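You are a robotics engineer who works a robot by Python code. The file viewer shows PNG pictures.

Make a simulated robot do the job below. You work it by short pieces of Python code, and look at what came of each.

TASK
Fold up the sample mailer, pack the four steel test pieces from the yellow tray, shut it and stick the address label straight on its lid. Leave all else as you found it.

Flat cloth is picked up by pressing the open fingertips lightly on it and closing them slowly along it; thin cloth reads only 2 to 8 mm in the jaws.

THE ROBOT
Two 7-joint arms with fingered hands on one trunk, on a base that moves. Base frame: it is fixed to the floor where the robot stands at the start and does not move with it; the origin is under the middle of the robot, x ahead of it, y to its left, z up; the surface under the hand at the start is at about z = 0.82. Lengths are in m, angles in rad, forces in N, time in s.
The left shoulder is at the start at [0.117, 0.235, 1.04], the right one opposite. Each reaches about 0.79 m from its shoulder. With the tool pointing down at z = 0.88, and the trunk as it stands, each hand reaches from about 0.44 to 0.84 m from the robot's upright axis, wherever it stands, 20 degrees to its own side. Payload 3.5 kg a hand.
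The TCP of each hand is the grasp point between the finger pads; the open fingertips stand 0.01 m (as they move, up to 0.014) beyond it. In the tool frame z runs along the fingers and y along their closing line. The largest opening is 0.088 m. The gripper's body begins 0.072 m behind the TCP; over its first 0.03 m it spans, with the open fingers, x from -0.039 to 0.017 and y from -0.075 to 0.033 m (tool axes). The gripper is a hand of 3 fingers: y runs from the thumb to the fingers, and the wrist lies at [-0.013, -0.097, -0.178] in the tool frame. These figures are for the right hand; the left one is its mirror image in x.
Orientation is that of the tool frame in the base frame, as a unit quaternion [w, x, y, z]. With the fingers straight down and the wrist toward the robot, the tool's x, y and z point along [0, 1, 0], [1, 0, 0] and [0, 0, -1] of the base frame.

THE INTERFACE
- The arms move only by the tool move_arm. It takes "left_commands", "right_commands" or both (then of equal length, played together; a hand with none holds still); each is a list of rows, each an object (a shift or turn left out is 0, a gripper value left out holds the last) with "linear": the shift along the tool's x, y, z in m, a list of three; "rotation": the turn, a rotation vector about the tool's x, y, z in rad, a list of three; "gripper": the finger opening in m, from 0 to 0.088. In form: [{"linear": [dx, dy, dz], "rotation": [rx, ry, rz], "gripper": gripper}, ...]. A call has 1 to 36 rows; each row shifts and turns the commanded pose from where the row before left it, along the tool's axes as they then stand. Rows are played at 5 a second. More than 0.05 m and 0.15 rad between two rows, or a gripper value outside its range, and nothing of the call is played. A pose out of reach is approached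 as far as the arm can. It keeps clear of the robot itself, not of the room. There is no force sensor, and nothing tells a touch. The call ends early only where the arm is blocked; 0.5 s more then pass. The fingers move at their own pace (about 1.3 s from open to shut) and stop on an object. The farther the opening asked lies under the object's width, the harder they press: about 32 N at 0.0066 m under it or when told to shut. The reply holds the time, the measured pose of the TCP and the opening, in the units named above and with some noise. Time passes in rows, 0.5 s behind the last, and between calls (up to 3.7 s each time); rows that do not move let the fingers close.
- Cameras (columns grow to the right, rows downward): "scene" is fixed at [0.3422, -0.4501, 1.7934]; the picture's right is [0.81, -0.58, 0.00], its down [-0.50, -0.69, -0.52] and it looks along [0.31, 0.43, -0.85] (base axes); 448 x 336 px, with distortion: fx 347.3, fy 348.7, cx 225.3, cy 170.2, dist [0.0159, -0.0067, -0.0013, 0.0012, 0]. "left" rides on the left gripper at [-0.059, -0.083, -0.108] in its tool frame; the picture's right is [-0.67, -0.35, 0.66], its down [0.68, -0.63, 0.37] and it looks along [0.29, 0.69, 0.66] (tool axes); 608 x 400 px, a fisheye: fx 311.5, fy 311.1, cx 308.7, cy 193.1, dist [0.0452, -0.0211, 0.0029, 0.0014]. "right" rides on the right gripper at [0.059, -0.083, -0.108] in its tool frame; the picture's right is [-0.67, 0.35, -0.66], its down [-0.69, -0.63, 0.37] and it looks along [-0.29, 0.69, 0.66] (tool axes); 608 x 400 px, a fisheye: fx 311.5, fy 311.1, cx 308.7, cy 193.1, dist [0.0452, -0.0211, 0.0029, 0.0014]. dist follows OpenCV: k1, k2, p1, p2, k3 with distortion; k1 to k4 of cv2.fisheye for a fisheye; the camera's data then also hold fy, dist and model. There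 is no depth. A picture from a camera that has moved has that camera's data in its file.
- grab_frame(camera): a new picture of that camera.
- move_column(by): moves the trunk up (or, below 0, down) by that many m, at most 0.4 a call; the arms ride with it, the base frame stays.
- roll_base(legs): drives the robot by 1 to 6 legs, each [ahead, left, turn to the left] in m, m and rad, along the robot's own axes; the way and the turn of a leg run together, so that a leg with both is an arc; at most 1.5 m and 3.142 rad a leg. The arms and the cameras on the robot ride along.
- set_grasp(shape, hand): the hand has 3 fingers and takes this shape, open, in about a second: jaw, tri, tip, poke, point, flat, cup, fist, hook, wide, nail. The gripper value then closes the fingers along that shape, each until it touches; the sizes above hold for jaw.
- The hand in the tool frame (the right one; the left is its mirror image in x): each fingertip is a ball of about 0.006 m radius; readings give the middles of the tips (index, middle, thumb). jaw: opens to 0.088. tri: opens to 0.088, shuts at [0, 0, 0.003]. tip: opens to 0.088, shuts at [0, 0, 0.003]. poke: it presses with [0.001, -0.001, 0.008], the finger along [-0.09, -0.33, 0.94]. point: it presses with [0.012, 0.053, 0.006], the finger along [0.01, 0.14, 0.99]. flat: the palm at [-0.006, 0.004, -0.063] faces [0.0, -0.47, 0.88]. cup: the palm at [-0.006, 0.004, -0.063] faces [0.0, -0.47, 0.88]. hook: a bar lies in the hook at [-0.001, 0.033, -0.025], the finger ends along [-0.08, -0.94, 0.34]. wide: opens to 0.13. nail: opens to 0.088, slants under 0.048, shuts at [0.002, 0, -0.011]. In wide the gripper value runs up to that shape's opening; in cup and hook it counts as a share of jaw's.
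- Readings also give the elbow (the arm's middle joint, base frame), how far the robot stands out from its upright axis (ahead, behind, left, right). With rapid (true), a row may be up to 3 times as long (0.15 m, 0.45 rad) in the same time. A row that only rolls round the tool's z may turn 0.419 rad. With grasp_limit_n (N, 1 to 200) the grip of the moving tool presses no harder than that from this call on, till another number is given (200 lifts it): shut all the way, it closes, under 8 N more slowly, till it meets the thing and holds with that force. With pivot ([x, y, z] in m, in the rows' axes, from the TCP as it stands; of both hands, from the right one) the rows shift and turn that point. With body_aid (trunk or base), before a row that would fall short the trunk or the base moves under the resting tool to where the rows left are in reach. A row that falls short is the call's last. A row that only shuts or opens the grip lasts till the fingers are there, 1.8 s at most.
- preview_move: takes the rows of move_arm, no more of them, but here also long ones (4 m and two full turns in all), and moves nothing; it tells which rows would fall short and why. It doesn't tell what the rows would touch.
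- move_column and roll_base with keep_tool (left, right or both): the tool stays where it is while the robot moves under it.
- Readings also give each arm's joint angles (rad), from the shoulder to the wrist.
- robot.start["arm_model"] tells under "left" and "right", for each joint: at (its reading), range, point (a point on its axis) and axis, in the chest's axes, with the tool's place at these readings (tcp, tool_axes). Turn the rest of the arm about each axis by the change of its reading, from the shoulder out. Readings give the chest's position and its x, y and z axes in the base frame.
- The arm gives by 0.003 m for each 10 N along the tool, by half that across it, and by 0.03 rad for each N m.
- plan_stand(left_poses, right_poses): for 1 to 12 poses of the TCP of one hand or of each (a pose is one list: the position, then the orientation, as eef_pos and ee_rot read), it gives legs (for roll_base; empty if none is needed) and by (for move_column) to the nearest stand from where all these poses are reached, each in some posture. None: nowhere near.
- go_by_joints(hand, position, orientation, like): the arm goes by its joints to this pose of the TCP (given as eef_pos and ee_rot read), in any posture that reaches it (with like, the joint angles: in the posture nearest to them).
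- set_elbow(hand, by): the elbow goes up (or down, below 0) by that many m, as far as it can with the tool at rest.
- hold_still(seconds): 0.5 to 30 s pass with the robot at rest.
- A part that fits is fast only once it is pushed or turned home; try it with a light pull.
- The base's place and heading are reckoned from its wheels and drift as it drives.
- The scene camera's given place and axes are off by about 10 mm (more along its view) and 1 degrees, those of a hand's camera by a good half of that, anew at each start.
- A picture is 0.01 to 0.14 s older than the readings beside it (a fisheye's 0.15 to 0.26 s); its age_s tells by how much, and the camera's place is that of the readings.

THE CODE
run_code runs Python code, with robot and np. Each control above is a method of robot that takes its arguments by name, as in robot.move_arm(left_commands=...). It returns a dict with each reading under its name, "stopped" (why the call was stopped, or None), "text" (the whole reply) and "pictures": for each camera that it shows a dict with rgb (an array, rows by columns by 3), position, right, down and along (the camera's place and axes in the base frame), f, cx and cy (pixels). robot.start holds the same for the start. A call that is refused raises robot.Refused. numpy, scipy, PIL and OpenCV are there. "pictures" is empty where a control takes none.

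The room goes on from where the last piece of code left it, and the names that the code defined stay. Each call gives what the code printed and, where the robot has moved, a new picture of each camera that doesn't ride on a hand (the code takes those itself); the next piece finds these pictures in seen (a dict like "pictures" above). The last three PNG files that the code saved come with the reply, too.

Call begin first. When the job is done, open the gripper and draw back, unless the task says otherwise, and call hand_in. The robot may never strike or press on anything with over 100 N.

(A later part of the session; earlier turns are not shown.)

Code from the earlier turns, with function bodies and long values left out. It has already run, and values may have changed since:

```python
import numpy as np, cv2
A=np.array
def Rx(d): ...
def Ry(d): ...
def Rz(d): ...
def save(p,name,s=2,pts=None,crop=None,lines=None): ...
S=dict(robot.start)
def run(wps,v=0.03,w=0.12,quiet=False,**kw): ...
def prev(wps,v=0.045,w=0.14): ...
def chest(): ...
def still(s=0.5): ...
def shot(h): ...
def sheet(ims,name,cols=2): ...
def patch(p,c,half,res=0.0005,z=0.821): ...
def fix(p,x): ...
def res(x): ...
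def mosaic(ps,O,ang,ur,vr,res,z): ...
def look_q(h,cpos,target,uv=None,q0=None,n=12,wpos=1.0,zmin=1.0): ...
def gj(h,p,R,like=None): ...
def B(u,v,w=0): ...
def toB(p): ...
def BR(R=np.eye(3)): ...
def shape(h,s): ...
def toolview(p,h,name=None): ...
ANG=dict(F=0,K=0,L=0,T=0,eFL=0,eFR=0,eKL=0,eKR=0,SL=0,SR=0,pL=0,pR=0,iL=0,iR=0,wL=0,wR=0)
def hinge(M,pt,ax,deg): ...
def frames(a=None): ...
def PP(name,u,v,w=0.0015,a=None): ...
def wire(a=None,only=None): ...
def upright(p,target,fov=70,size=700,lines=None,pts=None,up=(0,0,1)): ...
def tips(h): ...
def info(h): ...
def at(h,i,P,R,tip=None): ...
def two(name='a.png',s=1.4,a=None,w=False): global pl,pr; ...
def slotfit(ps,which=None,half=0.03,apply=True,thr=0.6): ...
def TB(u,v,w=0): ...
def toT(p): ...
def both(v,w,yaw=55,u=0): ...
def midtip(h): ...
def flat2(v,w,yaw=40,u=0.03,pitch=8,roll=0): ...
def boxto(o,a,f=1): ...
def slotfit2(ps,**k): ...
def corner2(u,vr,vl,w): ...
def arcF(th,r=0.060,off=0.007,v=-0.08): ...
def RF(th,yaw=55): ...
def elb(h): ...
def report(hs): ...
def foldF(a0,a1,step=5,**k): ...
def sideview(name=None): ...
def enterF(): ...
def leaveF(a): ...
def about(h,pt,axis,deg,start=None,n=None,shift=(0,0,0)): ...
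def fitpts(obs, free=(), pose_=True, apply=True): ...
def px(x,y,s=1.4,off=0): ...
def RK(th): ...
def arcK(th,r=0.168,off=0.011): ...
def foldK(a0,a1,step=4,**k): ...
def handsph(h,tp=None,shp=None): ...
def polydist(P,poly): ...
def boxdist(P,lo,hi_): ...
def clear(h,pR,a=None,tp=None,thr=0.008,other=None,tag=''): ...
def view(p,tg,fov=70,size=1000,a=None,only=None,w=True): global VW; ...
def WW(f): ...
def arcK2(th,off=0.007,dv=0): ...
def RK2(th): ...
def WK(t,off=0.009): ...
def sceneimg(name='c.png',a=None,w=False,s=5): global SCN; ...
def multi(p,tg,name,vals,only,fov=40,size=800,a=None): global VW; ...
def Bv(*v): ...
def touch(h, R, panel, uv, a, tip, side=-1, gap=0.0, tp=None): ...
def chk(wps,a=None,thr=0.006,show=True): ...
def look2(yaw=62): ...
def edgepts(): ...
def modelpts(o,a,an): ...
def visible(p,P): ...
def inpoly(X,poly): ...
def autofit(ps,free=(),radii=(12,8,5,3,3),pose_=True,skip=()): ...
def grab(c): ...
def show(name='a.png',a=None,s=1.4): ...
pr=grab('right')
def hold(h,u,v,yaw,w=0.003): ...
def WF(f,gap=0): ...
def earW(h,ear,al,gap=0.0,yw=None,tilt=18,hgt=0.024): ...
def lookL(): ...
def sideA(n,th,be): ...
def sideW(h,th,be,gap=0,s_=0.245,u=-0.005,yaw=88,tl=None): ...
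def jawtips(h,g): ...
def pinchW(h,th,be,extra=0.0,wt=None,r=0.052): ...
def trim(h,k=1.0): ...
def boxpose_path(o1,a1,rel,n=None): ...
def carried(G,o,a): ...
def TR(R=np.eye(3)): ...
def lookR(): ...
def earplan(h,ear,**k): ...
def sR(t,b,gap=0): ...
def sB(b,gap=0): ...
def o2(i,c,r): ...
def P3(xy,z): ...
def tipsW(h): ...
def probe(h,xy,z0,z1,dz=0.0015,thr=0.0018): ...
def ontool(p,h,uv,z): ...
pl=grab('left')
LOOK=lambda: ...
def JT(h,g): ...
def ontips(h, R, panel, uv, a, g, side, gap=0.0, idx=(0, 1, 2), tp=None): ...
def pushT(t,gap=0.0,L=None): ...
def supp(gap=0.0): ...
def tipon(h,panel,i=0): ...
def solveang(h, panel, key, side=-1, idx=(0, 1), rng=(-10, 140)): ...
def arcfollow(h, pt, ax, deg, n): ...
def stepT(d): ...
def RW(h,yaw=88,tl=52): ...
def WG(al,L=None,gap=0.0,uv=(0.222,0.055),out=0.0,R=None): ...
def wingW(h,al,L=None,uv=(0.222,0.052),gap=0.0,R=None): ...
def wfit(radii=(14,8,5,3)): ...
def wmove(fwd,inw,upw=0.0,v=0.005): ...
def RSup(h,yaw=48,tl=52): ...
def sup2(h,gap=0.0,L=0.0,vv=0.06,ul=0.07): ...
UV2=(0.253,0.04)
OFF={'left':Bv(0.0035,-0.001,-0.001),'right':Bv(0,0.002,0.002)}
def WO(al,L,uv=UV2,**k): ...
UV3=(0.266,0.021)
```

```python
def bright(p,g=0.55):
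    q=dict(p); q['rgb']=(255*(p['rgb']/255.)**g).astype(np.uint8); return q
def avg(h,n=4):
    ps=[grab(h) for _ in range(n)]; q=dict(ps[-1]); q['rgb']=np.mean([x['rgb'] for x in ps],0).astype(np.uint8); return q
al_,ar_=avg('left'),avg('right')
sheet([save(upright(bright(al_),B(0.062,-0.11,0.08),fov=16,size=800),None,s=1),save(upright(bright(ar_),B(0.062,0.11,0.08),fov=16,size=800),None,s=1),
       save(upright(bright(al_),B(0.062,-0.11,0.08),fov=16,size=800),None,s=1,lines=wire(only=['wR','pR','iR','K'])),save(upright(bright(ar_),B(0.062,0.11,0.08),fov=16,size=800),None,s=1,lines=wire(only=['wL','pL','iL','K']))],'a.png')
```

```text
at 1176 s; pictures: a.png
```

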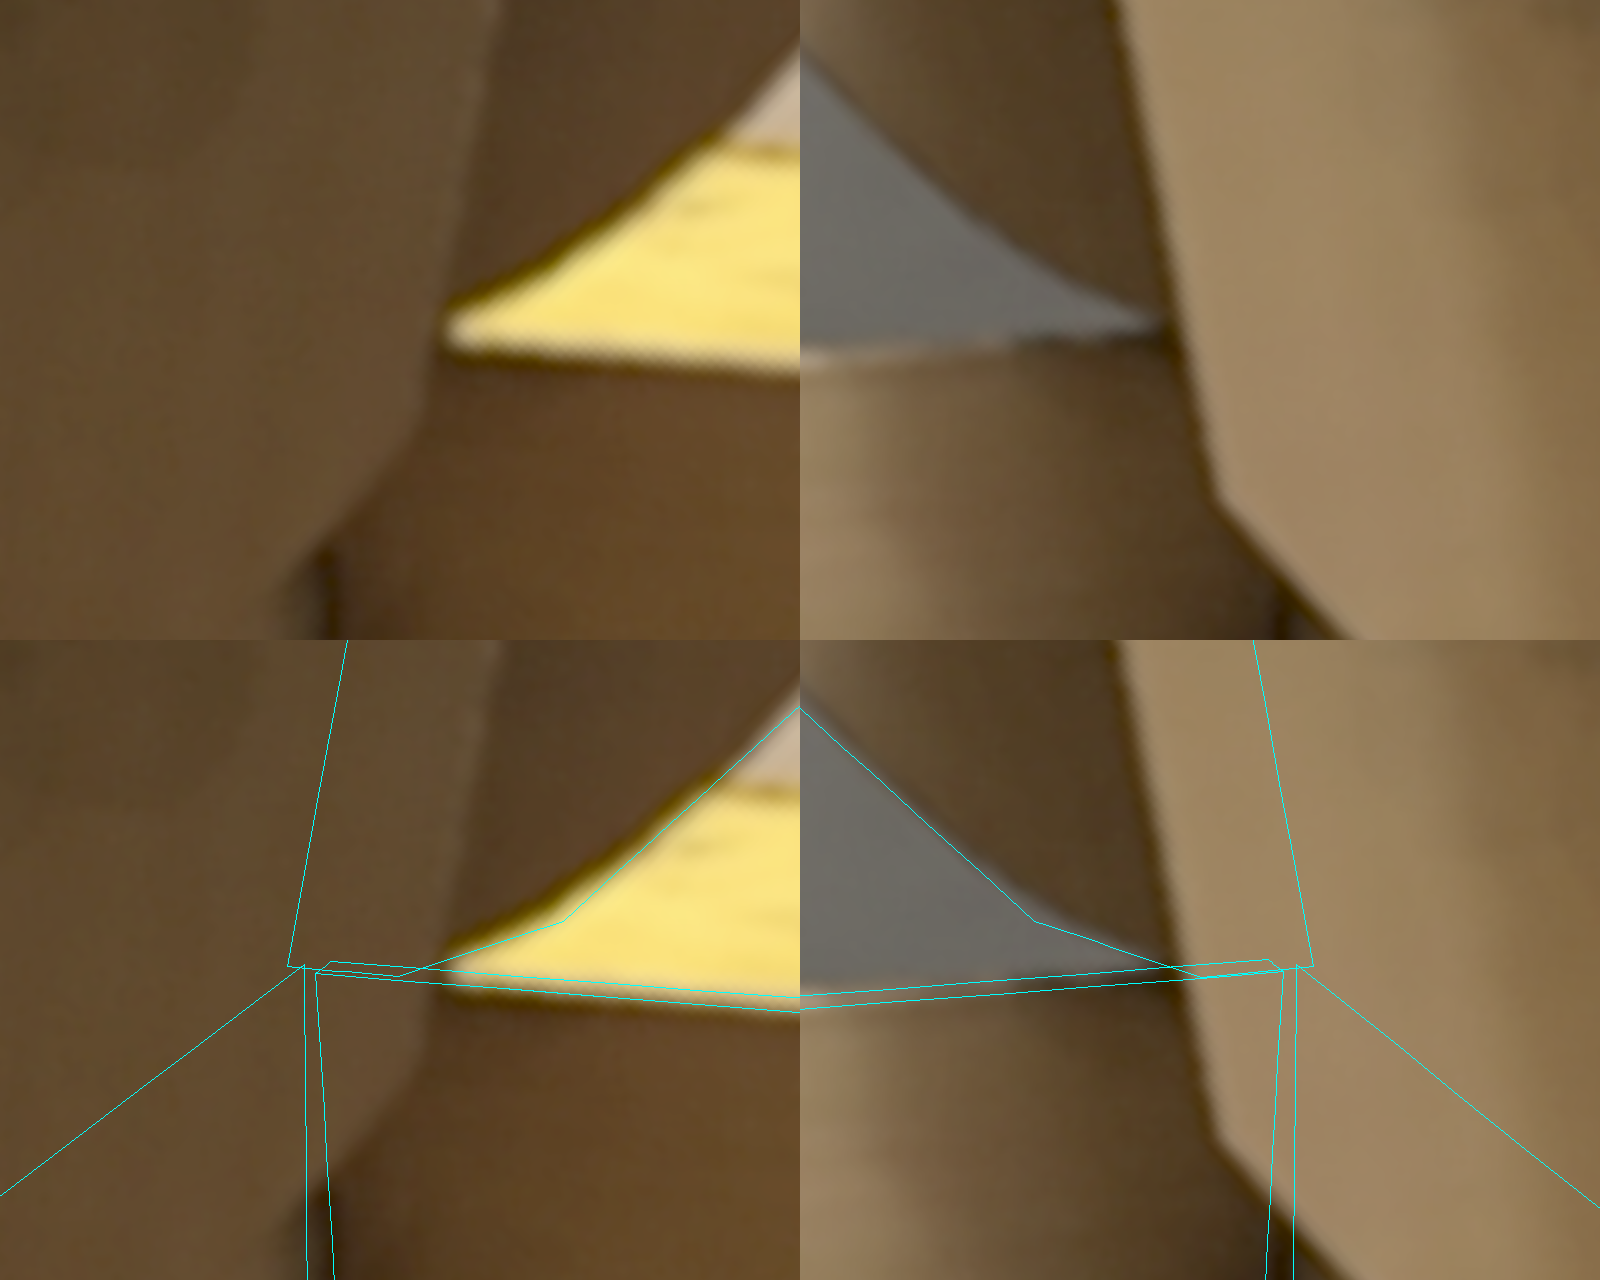

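```python
run([WO(92,15,uv=UV3),WO(92,8,uv=UV3),WO(90,0,uv=UV3)],v=0.006)
wmove(0.0,(0.0025,0.004),v=0.002)
ANG.update(L=3,wL=98,wR=98); wfit(radii=(16,12,8,5,3))
def arc2(deg,n=None,inw=(0,0)):
    n=n or max(2,int(abs(deg)/3.5)); pt=B(*PP('L',0.153,0)); out=[]
    a=[arcfollow(h,pt,Bv(0,-1,0),deg,n) for h in('left','right')]
    return [{**x,**y} for x,y in zip(*a)]
run(arc2(18),v=0.005)
ANG.update(L=15); wfit(radii=(20,12,8,5,3)); show('b.png')
```

```text
left B [ 54.7 123.7 188.8] err [ 3.1  0.5 -1.6] rerr [-0.3  0.2 -0.2] g 0.0089 elb z 1.03 clear 0.25 [ 1.   0.9 -0.7  1.4 -0.8  1.4  1.3] 
right B [  55.1 -122.   189.4] err [0.1 2.2 2. ] rerr [-0.2 -0.1 -0.1] g 0.0059 elb z 1.05 clear 0.23 [ 0.9  1.1 -0.7  1.6 -0.6  1.   1.4] 
left B [ 54.8 119.5 189.2] err [ 3.3 -1.2 -1.2] rerr [-0.4  0.1 -0.2] g 0.009 elb z 1.03 clear 0.25 [ 1.   0.9 -0.7  1.4 -0.8  1.3  1.3] 
right B [  55.3 -118.8  189.6] err [0.3 1.4 2.2] rerr [-0.  -0.1 -0. ] g 0.006 elb z 1.05 clear 0.23 [ 0.9  1.1 -0.8  1.6 -0.6  1.   1.4] 
n [383, 349] med res 0.64 table [-0.037 -0.006] -4.9 {'L': -5.9, 'T': 74.5}
  left tips on wing [[267.5, 145.3, -7.6], [269.1, 131.4, -5.4], [252.0, 137.6, -19.9]]
  right tips on wing [[265.9, -143.6, -8.4], [267.6, -130.1, -7.1], [252.0, -134.7, -20.4]]
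left B [ 20.9 118.9 174.2] err [ 5.  -0.2 -1.7] rerr [-0.3  0.1 -0.2] g 0.0089 elb z 1.02 clear 0.25 [ 0.9  1.  -0.6  1.5 -0.8  1.3  1.3] 
right B [  22.  -119.2  173.7] err [-0.   2.6  0.3] rerr [-0.  -0.1 -0.1] g 0.0056 elb z 1.04 clear 0.23 [ 0.8  1.1 -0.7  1.8 -0.6  0.9  1.4] 
n [411, 370] med res 0.66 table [-0.0368 -0.0051] -4.8 {'L': 5.6, 'T': 71.4}
  left tips on wing [[261.6, 156.0, -9.3], [260.4, 142.0, -7.1], [245.3, 151.4, -22.1]]
  right tips on wing [[260.0, -155.6, -10.2], [259.1, -141.9, -8.5], [245.0, -149.7, -22.6]]
at 1184 s; pictures: scene, a.png, b.png
```

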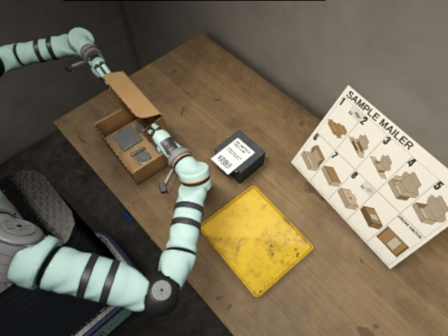

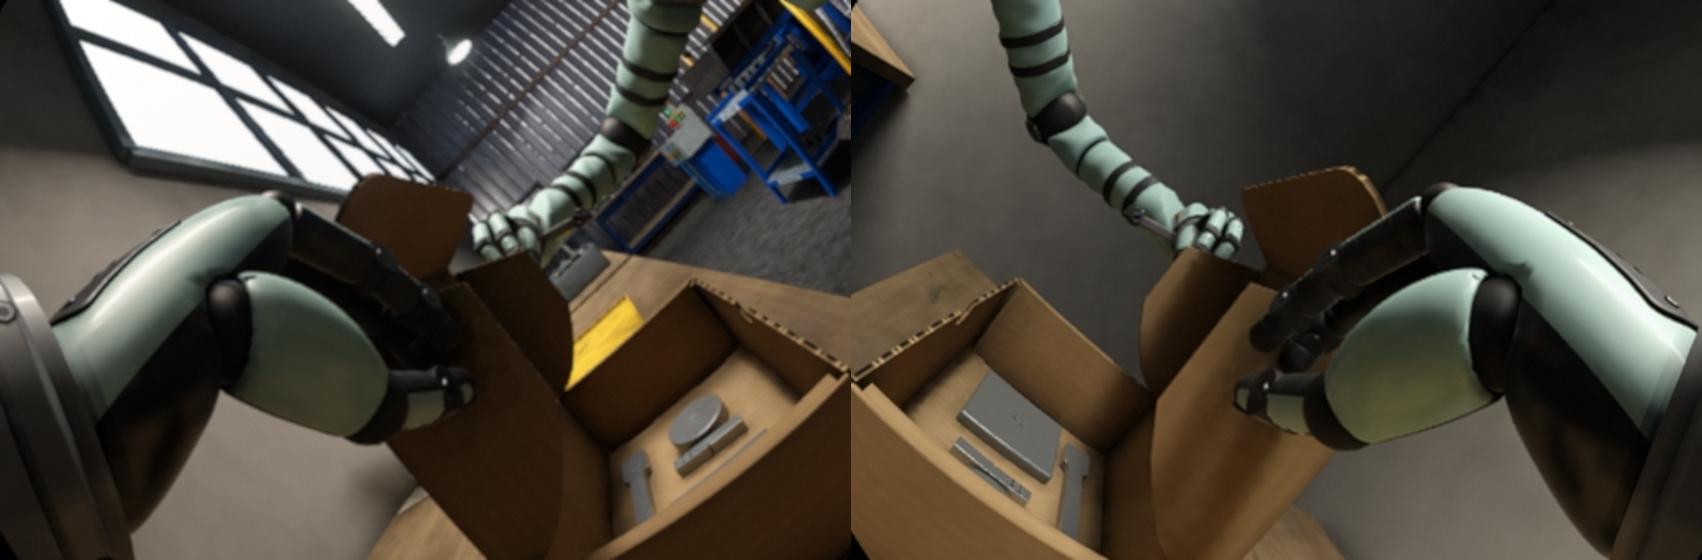

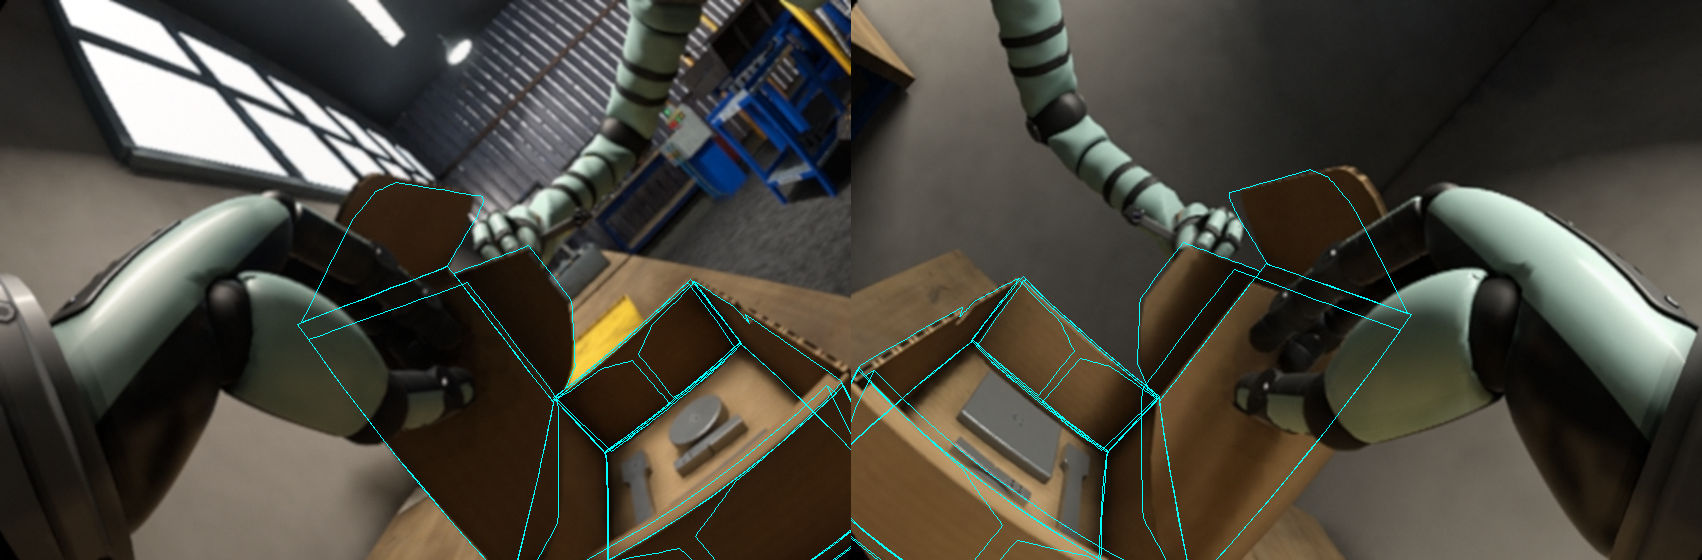

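```python
wmove(-0.012,-0.025,v=0.008); wmove(0.0,-0.07,0.02,v=0.02)
ANG.update(L=1,T=62,wL=68,wR=64); FR=('L','T','wL','wR'); wfit(radii=(16,12,8,5,3)); show('b.png')
GS=0.05
def RSt(h,L,psi=28,rho=45,pre=10):
    s=1 if h=='left' else -1
    return BR(Ry(-(L+pre))@Rz(-s*psi)@Rx(-s*rho))
def strad(h,L,al=92,gap=0.0,ul=0.11,out=0.0,R=None):
    s=1 if h=='left' else -1; n='wL' if h=='left' else 'wR'; R=RSt(h,L) if R is None else R; a={'L':L,n:al}
    p=ontips(h,R,'L',(0.153+ul,s*0.083),a,GS,-1,gap,idx=(0,1))
    Mi=np.linalg.inv(frames(a)[n]); t=toB(p+R@JT(h,GS)[2]); z=(Mi[:3,:3]@t+Mi[:3,3])[2]
    dz=(Mi[:3,:3]@A([0,s,0]))[2]; p=p+Bv(0,s*((-0.006-z)/dz+out),0)
    return p,R
for h in('left','right'):
    n='wL' if h=='left' else 'wR'
    for L in(0,25,50):
        s=strad(h,L); clear(h,s,{'L':L,n:92},JT(h,GS),thr=0.008,tag='%s %d'%(h,L)); 
        Mi=np.linalg.inv(frames({'L':L,n:92})[n]); print('    z',toB(s[0]+s[1][:,2])-toB(s[0]),'thumb',Mi[:3,:3]@toB(s[0]+s[1]@JT(h,GS)[2])+Mi[:3,3],'fing v',toB(s[0]+JT(h,GS)@s[1].T)[:2,1])
def ST(L,**k): return {h:strad(h,L,**k) for h in('left','right')}
def STa(L,gap,out,upw): return {h:(strad(h,L,gap=gap,out=out)[0]+A([0,0,upw]),RSt(h,L),GS) for h in('left','right')}
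W8=[STa(1,0.012,0.09,0.03),STa(1,0.012,0.03,0.0)]
chk(W8); r=prev(W8+[ST(L) for L in(1,25,50,62)])
```

```text
left B [ 31.9 141.7 174.1] err [ 4.1 -1.5 -1.8] rerr [-0.3  0.1 -0.3] g 0.0087 elb z 1.03 clear 0.26 [ 0.9  1.  -0.6  1.4 -0.8  1.4  1.2] 
right B [  33.3 -144.5  174. ] err [-0.4  3.2  0.6] rerr [-0.2 -0.1 -0.1] g 0.0054 elb z 1.05 clear 0.24 [ 0.8  1.2 -0.7  1.7 -0.6  1.   1.3] 
left B [ 31.9 212.5 194.8] err [ 4.  -0.6 -1.1] rerr [-0.3  0.1 -0.2] g 0.0087 elb z 1.05 clear 0.28 [ 0.9  1.1 -0.6  1.3 -0.8  1.6  1.1] 
right B [  33.  -215.4  194.7] err [-0.7  2.3  1.3] rerr [-0.2 -0.1 -0.1] g 0.0054 elb z 1.07 clear 0.27 [ 0.8  1.3 -0.6  1.6 -0.5  1.2  1.2] 
n [515, 496] med res 0.51 table [-0.037  -0.0065] -4.3 {'L': 2.4, 'T': 64.9, 'wL': 77.1, 'wR': 70.7}
  left tips on wing [[278.3, 170.4, -85.6], [277.2, 156.5, -87.7], [262.1, 169.7, -99.4]]
  right tips on wing [[277.4, -181.6, -76.2], [277.7, -167.3, -82.1], [262.7, -181.3, -90.2]]
left 0 {'idxtip-L': 0, 'midtip-L': 6, 'thbtip-wL': 0}
    z [-0.2041 -0.6243 -0.754 ] thumb [ 0.255   0.1507 -0.006 ] fing v [0.0789 0.0877]
left 25 {'idxtip-L': 0, 'midtip-L': 6, 'thbtip-wL': 0}
    z [ 0.1336 -0.6243 -0.7696] thumb [ 0.255   0.1507 -0.006 ] fing v [0.0789 0.0877]
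left 50 {'idxtip-L': 0, 'midtip-L': 6, 'thbtip-wL': 0}
    z [ 0.4464 -0.6243 -0.641 ] thumb [ 0.255   0.1507 -0.006 ] fing v [0.0789 0.0877]
right 0 {'idxtip-L': 0, 'midtip-L': 6, 'thbtip-wR': 0}
    z [-0.2041  0.6243 -0.754 ] thumb [ 0.255  -0.1507 -0.006 ] fing v [-0.0789 -0.0877]
right 25 {'idxtip-L': 0, 'midtip-L': 6, 'thbtip-wR': 0}
    z [ 0.1336  0.6243 -0.7696] thumb [ 0.255  -0.1507 -0.006 ] fing v [-0.0789 -0.0877]
right 50 {'idxtip-L': 0, 'midtip-L': 6, 'thbtip-wR': 0}
    z [ 0.4464  0.6243 -0.641 ] thumb [ 0.255  -0.1507 -0.006 ] fing v [-0.0789 -0.0877]
chk {'r:idxtip-L': (5, 0.95), 'r:idxtip-wR': (5, 0.95)}
20 rows: every row is in reach
left fingertips at the last pose, as now bent (base frame): [[0.459, 0.351, 0.942], [0.47, 0.359, 0.942], [0.456, 0.364, 0.925]]
right fingertips at the last pose, as now bent (base frame): [[0.465, 0.177, 0.943], [0.477, 0.168, 0.945], [0.463, 0.163, 0.927]]
at 1188 s; pictures: scene, a.png, b.png
```

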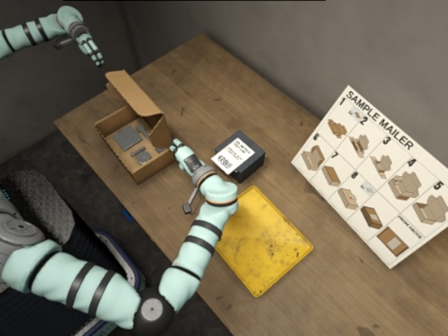

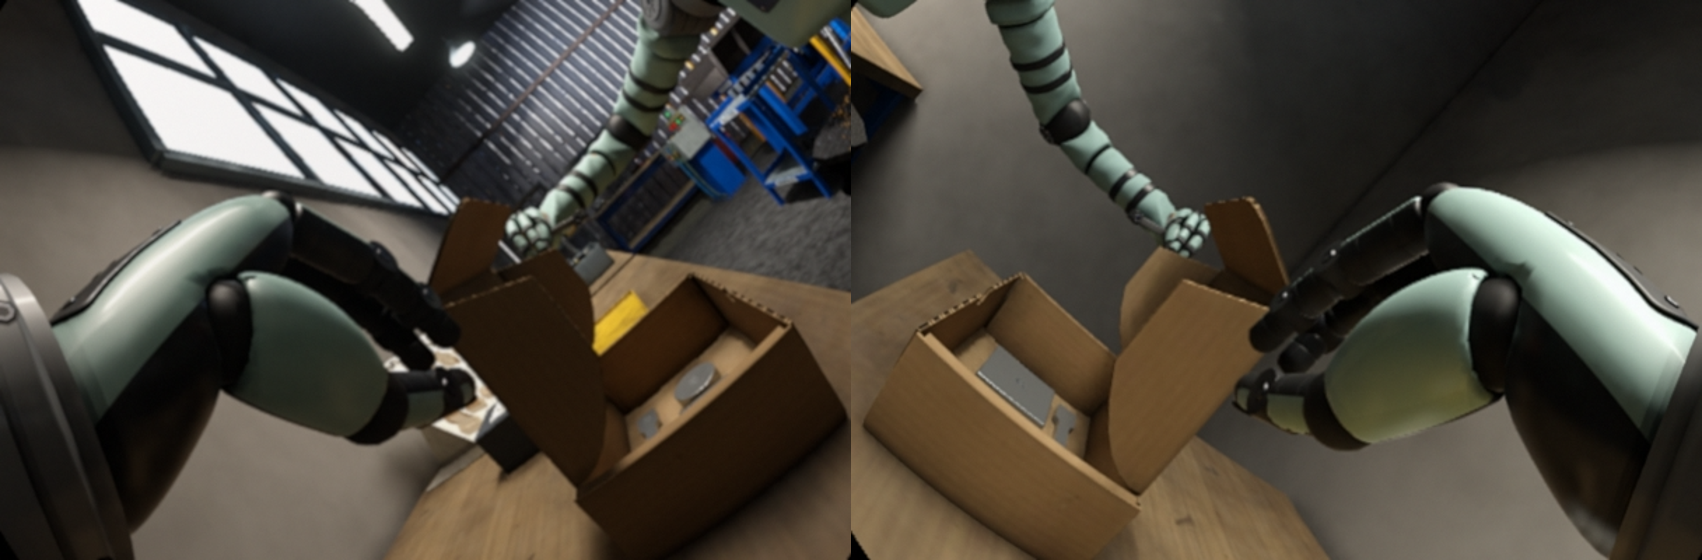

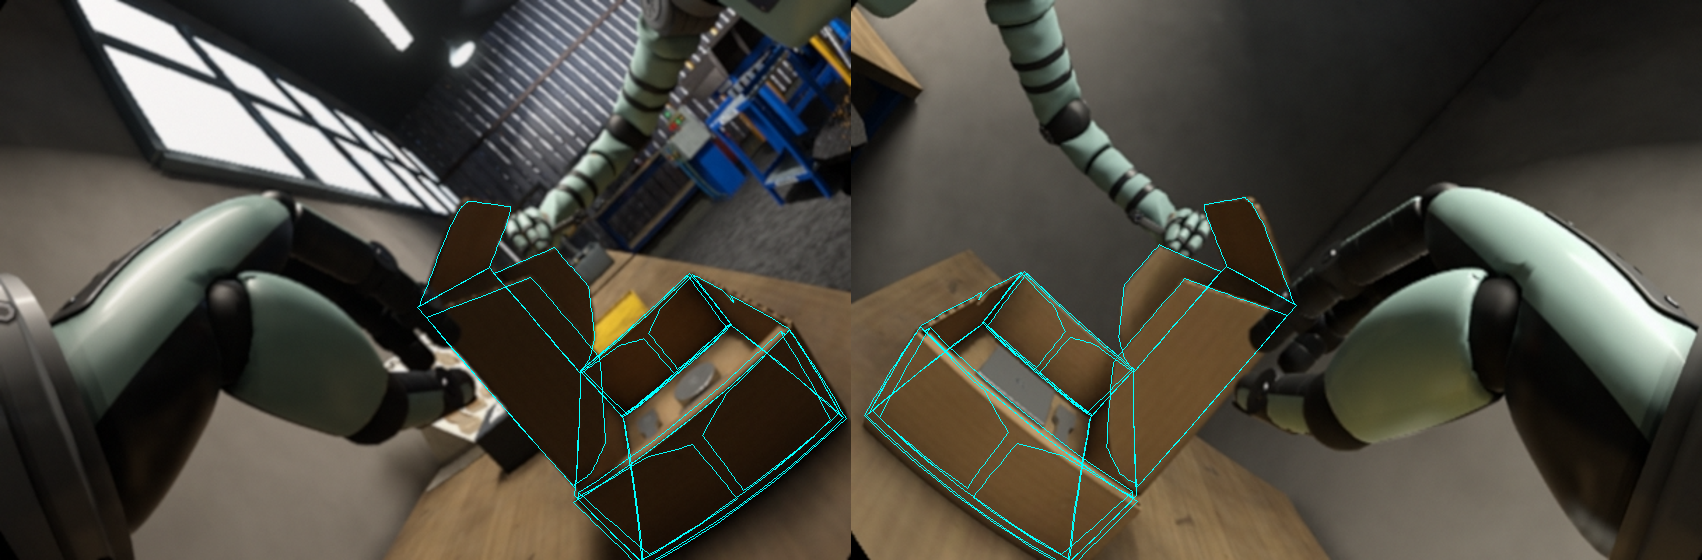

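```python
W8=[STa(2,0.016,0.085,0.03),STa(2,0.014,0.028,0.0)]
chk(W8)
if 'every row' in prev(W8)['text']:
    run(W8[:1],v=0.02,w=0.09); run(W8[1:],v=0.012); wfit(radii=(10,6,4,3)); show('b.png')
    print(toB(tipsW('left')),toB(tipsW('right')),S['left_joint angles'],S['right_joint angles'])
```

```text
chk {'l:idxtip-L': (5, 0.95), 'l:idxtip-wL': (5, 0.95), 'r:idxtip-L': (3, 0.95), 'r:idxtip-wR': (3, 0.95)}
10 rows: every row is in reach
left fingertips at the last pose, as now bent (base frame): [[0.561, 0.384, 1.01], [0.567, 0.393, 1.001], [0.544, 0.397, 1.004]]
right fingertips at the last pose, as now bent (base frame): [[0.568, 0.153, 1.012], [0.575, 0.144, 1.002], [0.554, 0.14, 1.006]]
left B [ 77.  183.3 215. ] err [ 3.9 -0.7 -0.7] rerr [-0.1  0.   0.1] g 0.0481 elb z 1.14 clear 0.37 [ 1.3  1.3 -1.   1.5 -1.   1.   2.7] 
right B [  73.1 -180.4  217.9] err [0.  3.6 2.2] rerr [-0.  -0.  -0.1] g 0.0522 elb z 1.19 clear 0.38 [ 1.5  1.5 -1.3  1.8 -0.8  0.6  2.9] 
left B [ 75.5 125.9 184.5] err [ 4.3 -1.  -1.1] rerr [-0.1  0.1  0. ] g 0.0481 elb z 1.13 clear 0.34 [ 1.3  1.2 -1.1  1.6 -1.1  0.8  2.9] 
right B [  70.4 -124.3  187.4] err [-0.7  2.6  1.8] rerr [ 0.  -0.1 -0. ] g 0.0522 elb z 1.21 clear 0.39 [ 1.7  1.3 -1.6  1.9 -0.8  0.3  3. ] 
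n [484, 460] med res 0.53 table [-0.0365 -0.0056] -4.5 {'L': 1.9, 'T': 64.9, 'wL': 76.5, 'wR': 71.7}
  left tips on wing [[266.7, 82.3, -3.8], [256.4, 78.1, -13.3], [253.5, 138.7, -23.7]]
  right tips on wing [[268.4, -86.5, -4.4], [259.2, -83.0, -15.9], [256.1, -147.3, -19.5]]
[[0.098  0.1056 0.1915]
 [0.1048 0.1138 0.1814]
 [0.0484 0.1382 0.1766]] [[ 0.0941 -0.1055  0.193 ]
 [ 0.1013 -0.1152  0.1841]
 [ 0.0416 -0.1389  0.179 ]] [1.288, 1.196, -1.072, 1.63, -1.098, 0.778, 2.89] [1.679, 1.351, -1.639, 1.871, -0.775, 0.325, 3.037]
at 1193 s; pictures: scene, a.png, b.png
```

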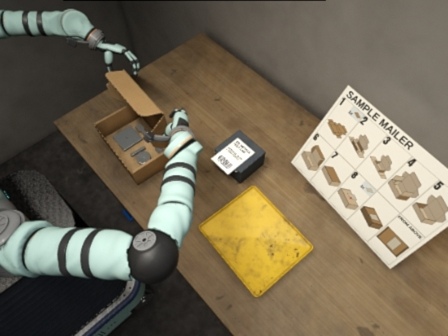

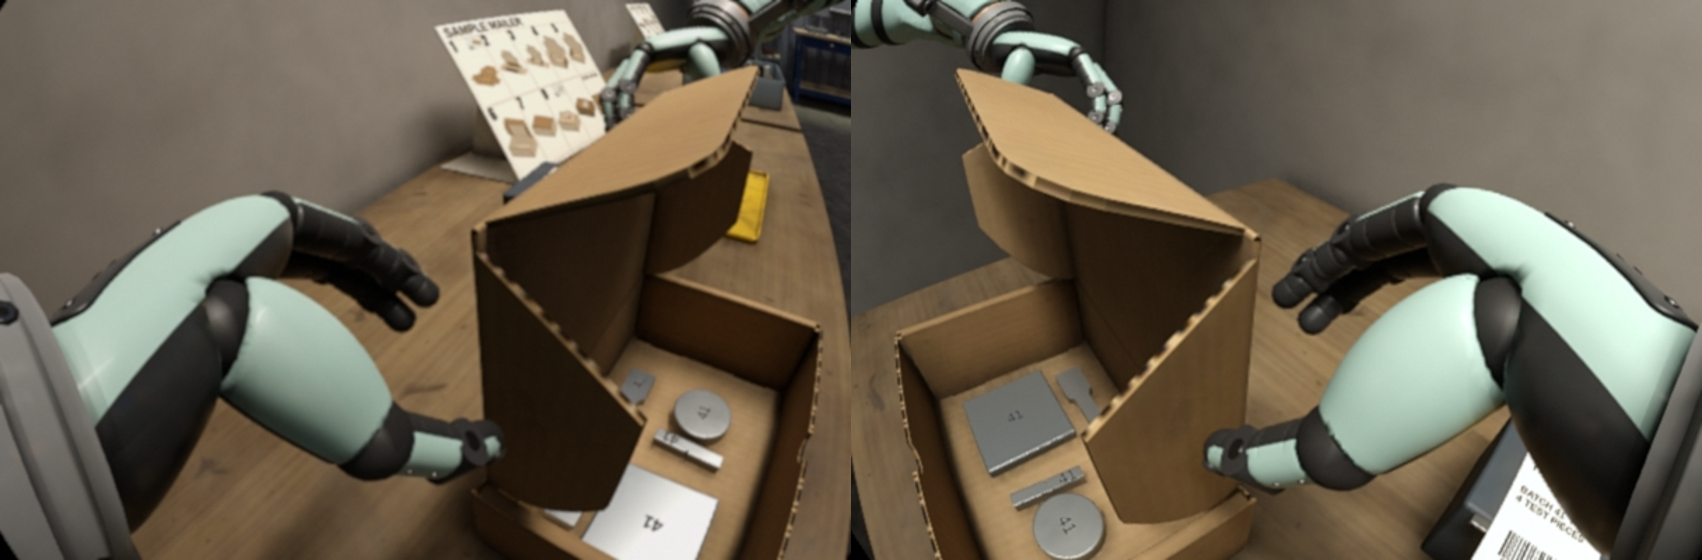

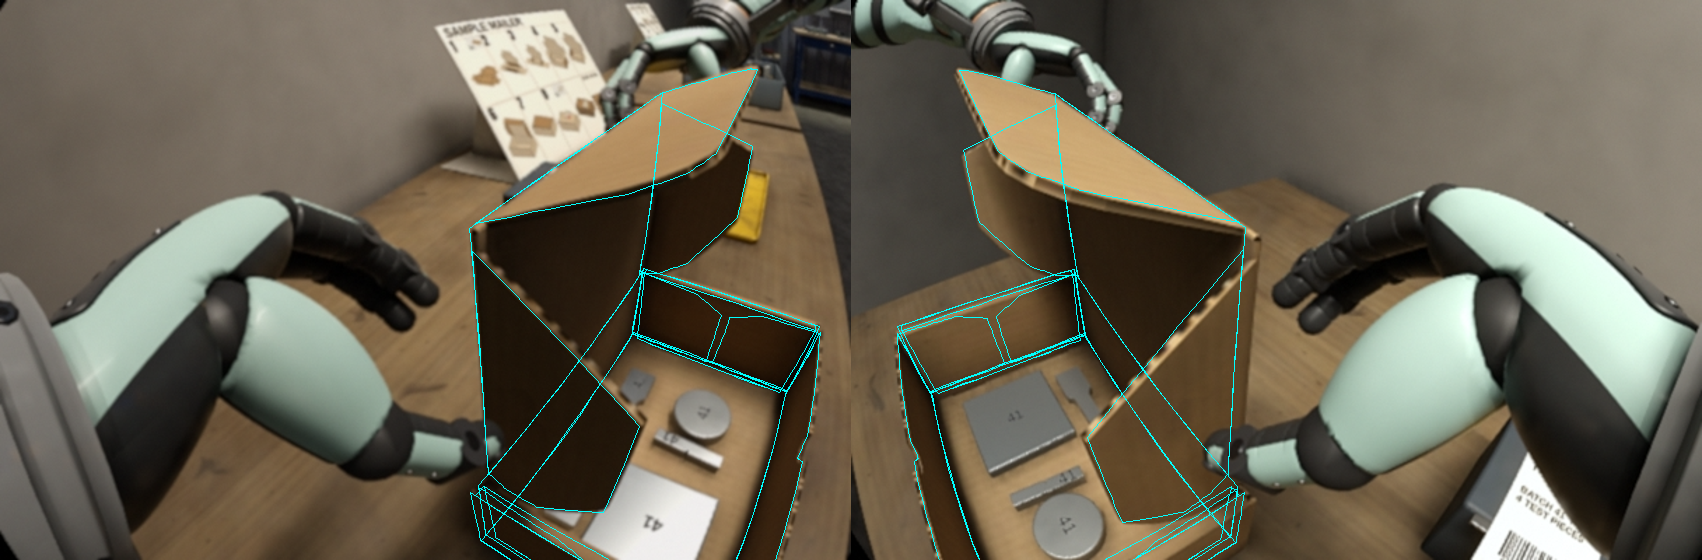

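```python
OFF={'left':Bv(0.004,-0.001,-0.001),'right':Bv(0,0.0025,0.002)}
def SO(L,al=(92,92),gap=0.0):
    d={}
    for i,h in enumerate(('left','right')):
        p,R=strad(h,L,al=al[i],gap=gap); d[h]=(p-OFF[h],R)
    return d
run([SO(2,gap=0.006)],v=0.006); ANG.update(wL=91,wR=91)
run([SO(L) for L in(3,8,13,18)],v=0.006,w=0.05)
ANG.update(L=17); wfit(radii=(12,8,5,3)); show('b.png')
```

```text
left B [ 63.2  98.6 185.1] err [ 4.1 -1.1 -1.3] rerr [-0.1  0.1  0.1] g 0.0487 elb z 1.13 clear 0.35 [ 1.3  1.2 -1.1  1.7 -1.2  0.7  3. ] 
right B [ 63.2 -98.  186.3] err [0.1 3.2 2.9] rerr [-0.1 -0.   0.1] g 0.0522 elb z 1.23 clear 0.41 [ 1.8  1.3 -1.8  1.9 -0.6  0.2  3. ] 
left B [ 28.2  98.9 174.9] err [ 4.1 -0.5 -1.4] rerr [0.  0.  0.1] g 0.0511 elb z 1.14 clear 0.37 [ 1.3  1.3 -1.2  2.  -1.1  0.3  3. ] 
right B [ 28.2 -98.9 176.1] err [0.1 2.1 2.8] rerr [-0.1  0.3  0.1] g 0.0484 elb z 1.22 clear 0.40 [ 1.8  1.4 -1.9  2.2 -0.4 -0.2  2.7] 
n [490, 473] med res 0.63 table [-0.0383 -0.009 ] -3.7 {'L': 15.6, 'T': 64.4, 'wL': 85.1, 'wR': 98.5}
  left tips on wing [[266.8, 99.1, 25.2], [256.8, 93.0, 16.5], [251.2, 152.8, -3.1]]
  right tips on wing [[268.6, -107.4, 30.7], [258.3, -100.7, 20.3], [253.9, -151.4, -6.5]]
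at 1198 s; pictures: scene, a.png, b.png
```

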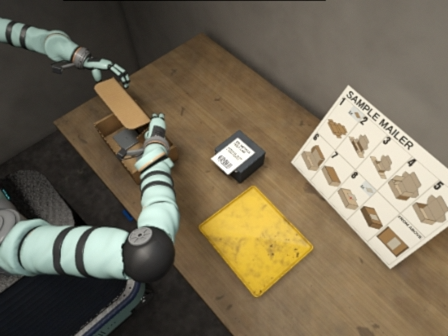

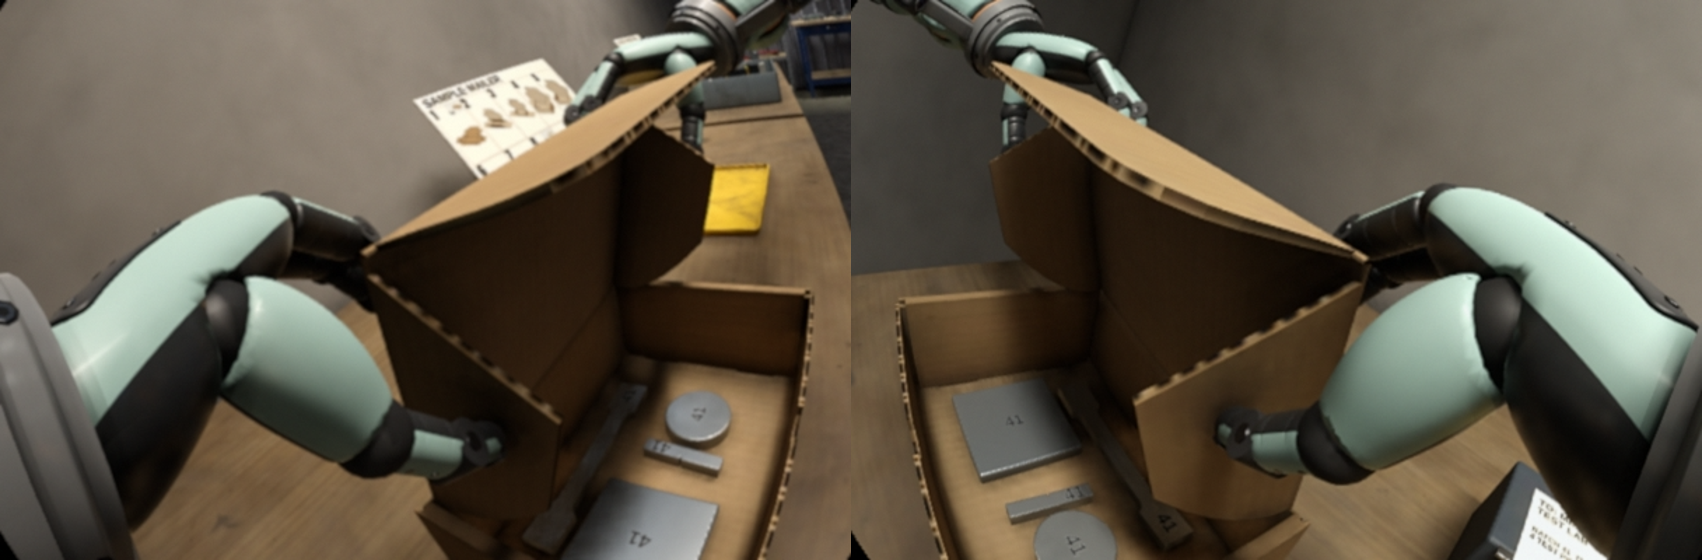

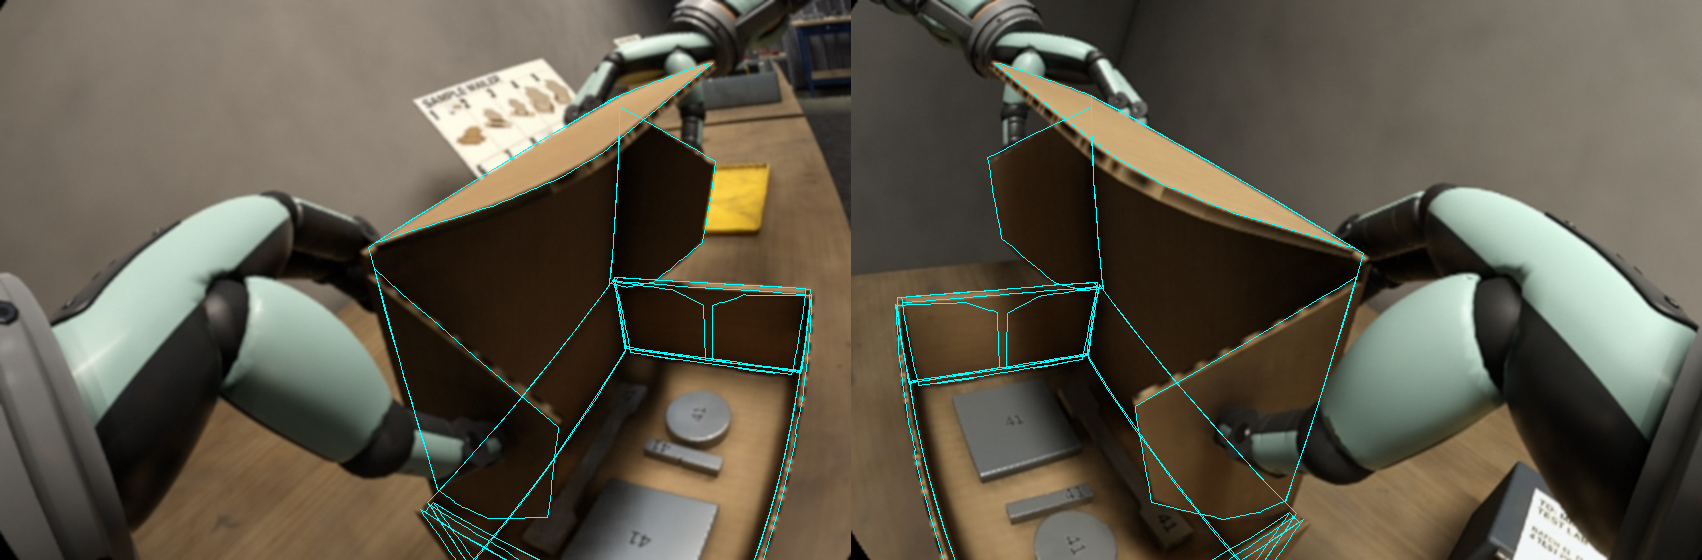

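```python
run([SO(17.5,al=(93,91))],v=0.003,w=0.05)
run([SO(L,al=(93,91)) for L in(22,27,32)],v=0.005,w=0.05)
ANG.update(L=30,wL=91,wR=92); wfit(radii=(12,8,5,3)); show('b.png')
```

```text
left B [ 28.7  97.3 176. ] err [ 3.7 -1.4 -0.8] rerr [ 0.2 -0.3 -0.3] g 0.0492 elb z 1.16 clear 0.39 [ 1.4  1.3 -1.3  2.  -1.1  0.2  3. ] 
right B [ 28.7 -99.3 175.9] err [-0.3  2.4  2.1] rerr [-0.1 -0.3 -0.2] g 0.041 elb z 1.22 clear 0.40 [ 1.8  1.4 -1.8  2.1 -0.5 -0.2  2.7] 
left B [  5.2  96.5 162.6] err [ 3.4 -2.2  1.1] rerr [-0.3  0.2  0. ] g 0.0517 elb z 1.14 clear 0.38 [ 1.2  1.4 -1.3  2.2 -1.  -0.1  2.8] 
right B [  4.8 -98.7 160.6] err [-1.   3.1  2.1] rerr [-0.2  0.1  0.1] g 0.0417 elb z 1.18 clear 0.36 [ 1.5  1.4 -1.7  2.3 -0.5 -0.4  2.6] 
n [492, 471] med res 0.51 table [-0.0416 -0.0093] -5.1 {'L': 29.5, 'T': 64.0, 'wL': 92.0, 'wR': 88.6}
  left tips on wing [[269.1, 102.3, 29.5], [259.2, 96.1, 21.8], [254.0, 153.4, -4.7]]
  right tips on wing [[264.4, -102.3, 29.4], [255.2, -98.0, 17.0], [252.2, -147.2, -1.7]]
at 1203 s; pictures: scene, a.png, b.png
```

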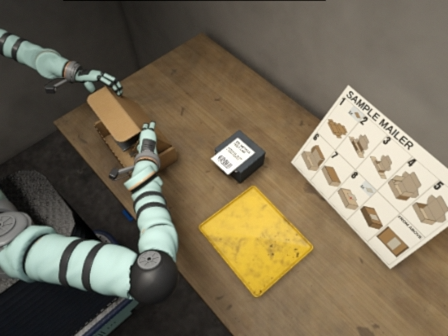

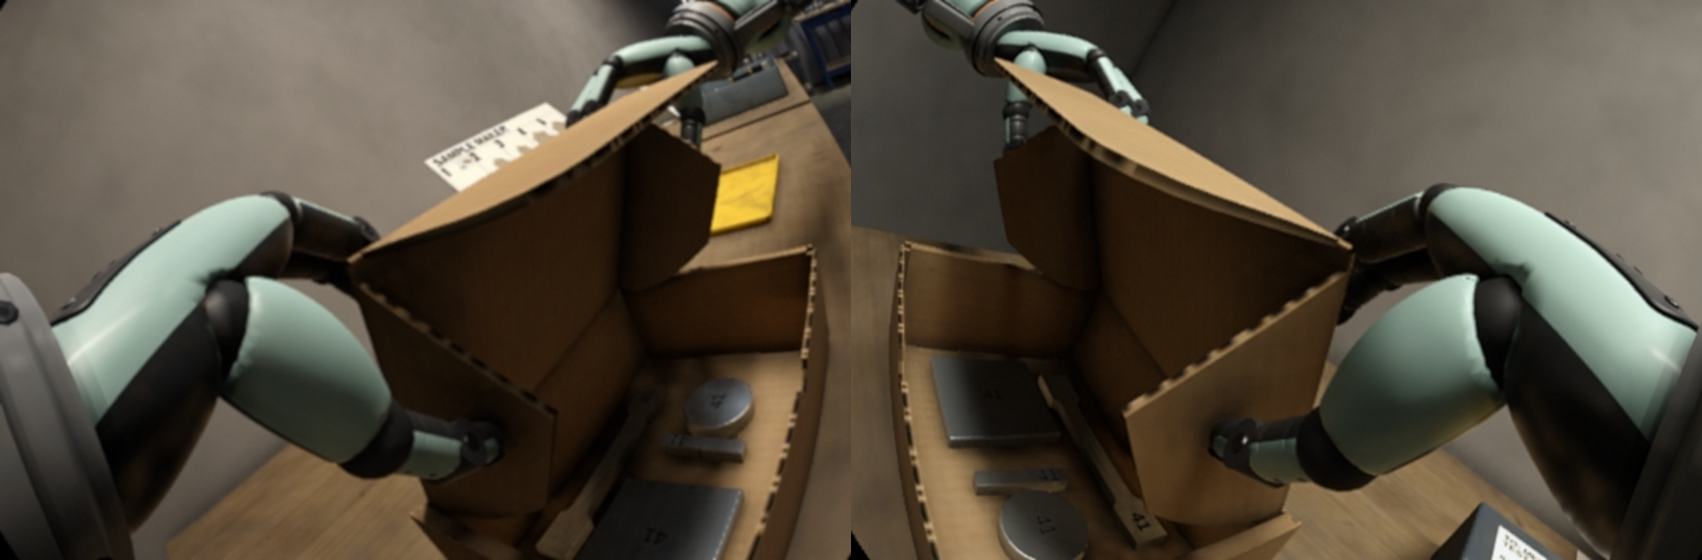

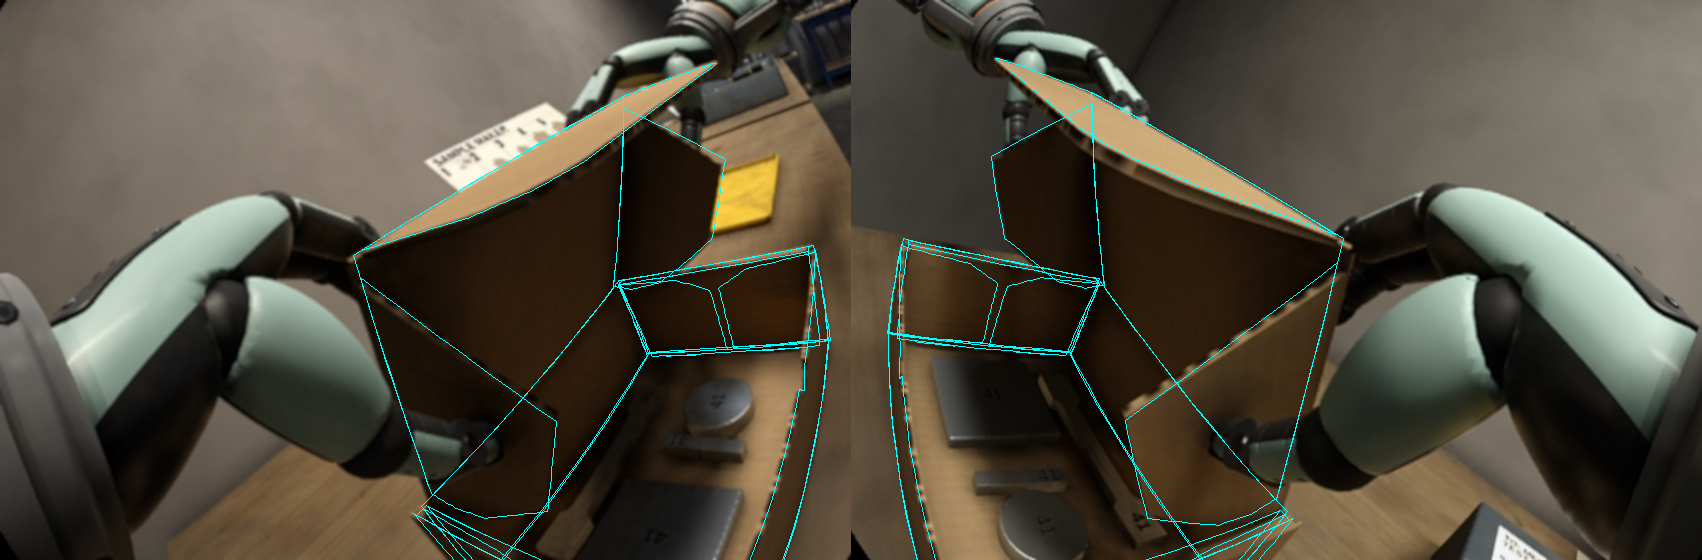

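```python
wps=[SO(L,al=(91,90)) for L in(36,41,46,51,56)]
if 'every row' in prev(wps)['text']:
    run(wps,v=0.006,w=0.06)
    ANG.update(L=54,wL=90,wR=90); wfit(radii=(12,8,5,3)); show('b.png'); print(S['left_joint angles'],S['right_joint angles'],toT(S['left_elbow']),toT(S['right_elbow']))
```

```text
5 rows: every row is in reach
left fingertips at the last pose, as now bent (base frame): [[0.466, 0.34, 0.971], [0.477, 0.348, 0.97], [0.446, 0.372, 0.92]]
right fingertips at the last pose, as now bent (base frame): [[0.471, 0.179, 0.967], [0.481, 0.167, 0.964], [0.455, 0.147, 0.923]]
left B [-22.   98.6 123.6] err [ 4.  -1.6 -1.5] rerr [-0.2  0.4 -0.3] g 0.0505 elb z 0.96 clear 0.28 [ 0.4  1.  -0.5  2.2 -1.3  0.2  2.2] 
right B [-21.6 -99.5 124.5] err [0.3 3.  2.4] rerr [-0.1  0.3 -0.1] g 0.042 elb z 1.12 clear 0.30 [ 1.2  1.3 -1.6  2.4 -0.9 -0.9  2.5] 
n [478, 468] med res 0.68 table [-0.0438 -0.0108] -5.9 {'L': 53.9, 'T': 64.3, 'wL': 93.0, 'wR': 89.7}
  left tips on wing [[265.0, 103.7, 27.2], [256.7, 97.3, 19.2], [252.0, 154.7, -8.3]]
  right tips on wing [[263.7, -102.1, 29.0], [254.5, -99.3, 16.6], [252.0, -148.4, -2.3]]
[0.351, 0.99, -0.476, 2.162, -1.312, 0.197, 2.169] [1.175, 1.332, -1.625, 2.354, -0.881, -0.864, 2.503] [-0.362   0.4628  0.137 ] [-0.2703 -0.5025  0.2946]
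at 1207 s; pictures: scene, a.png, b.png
```

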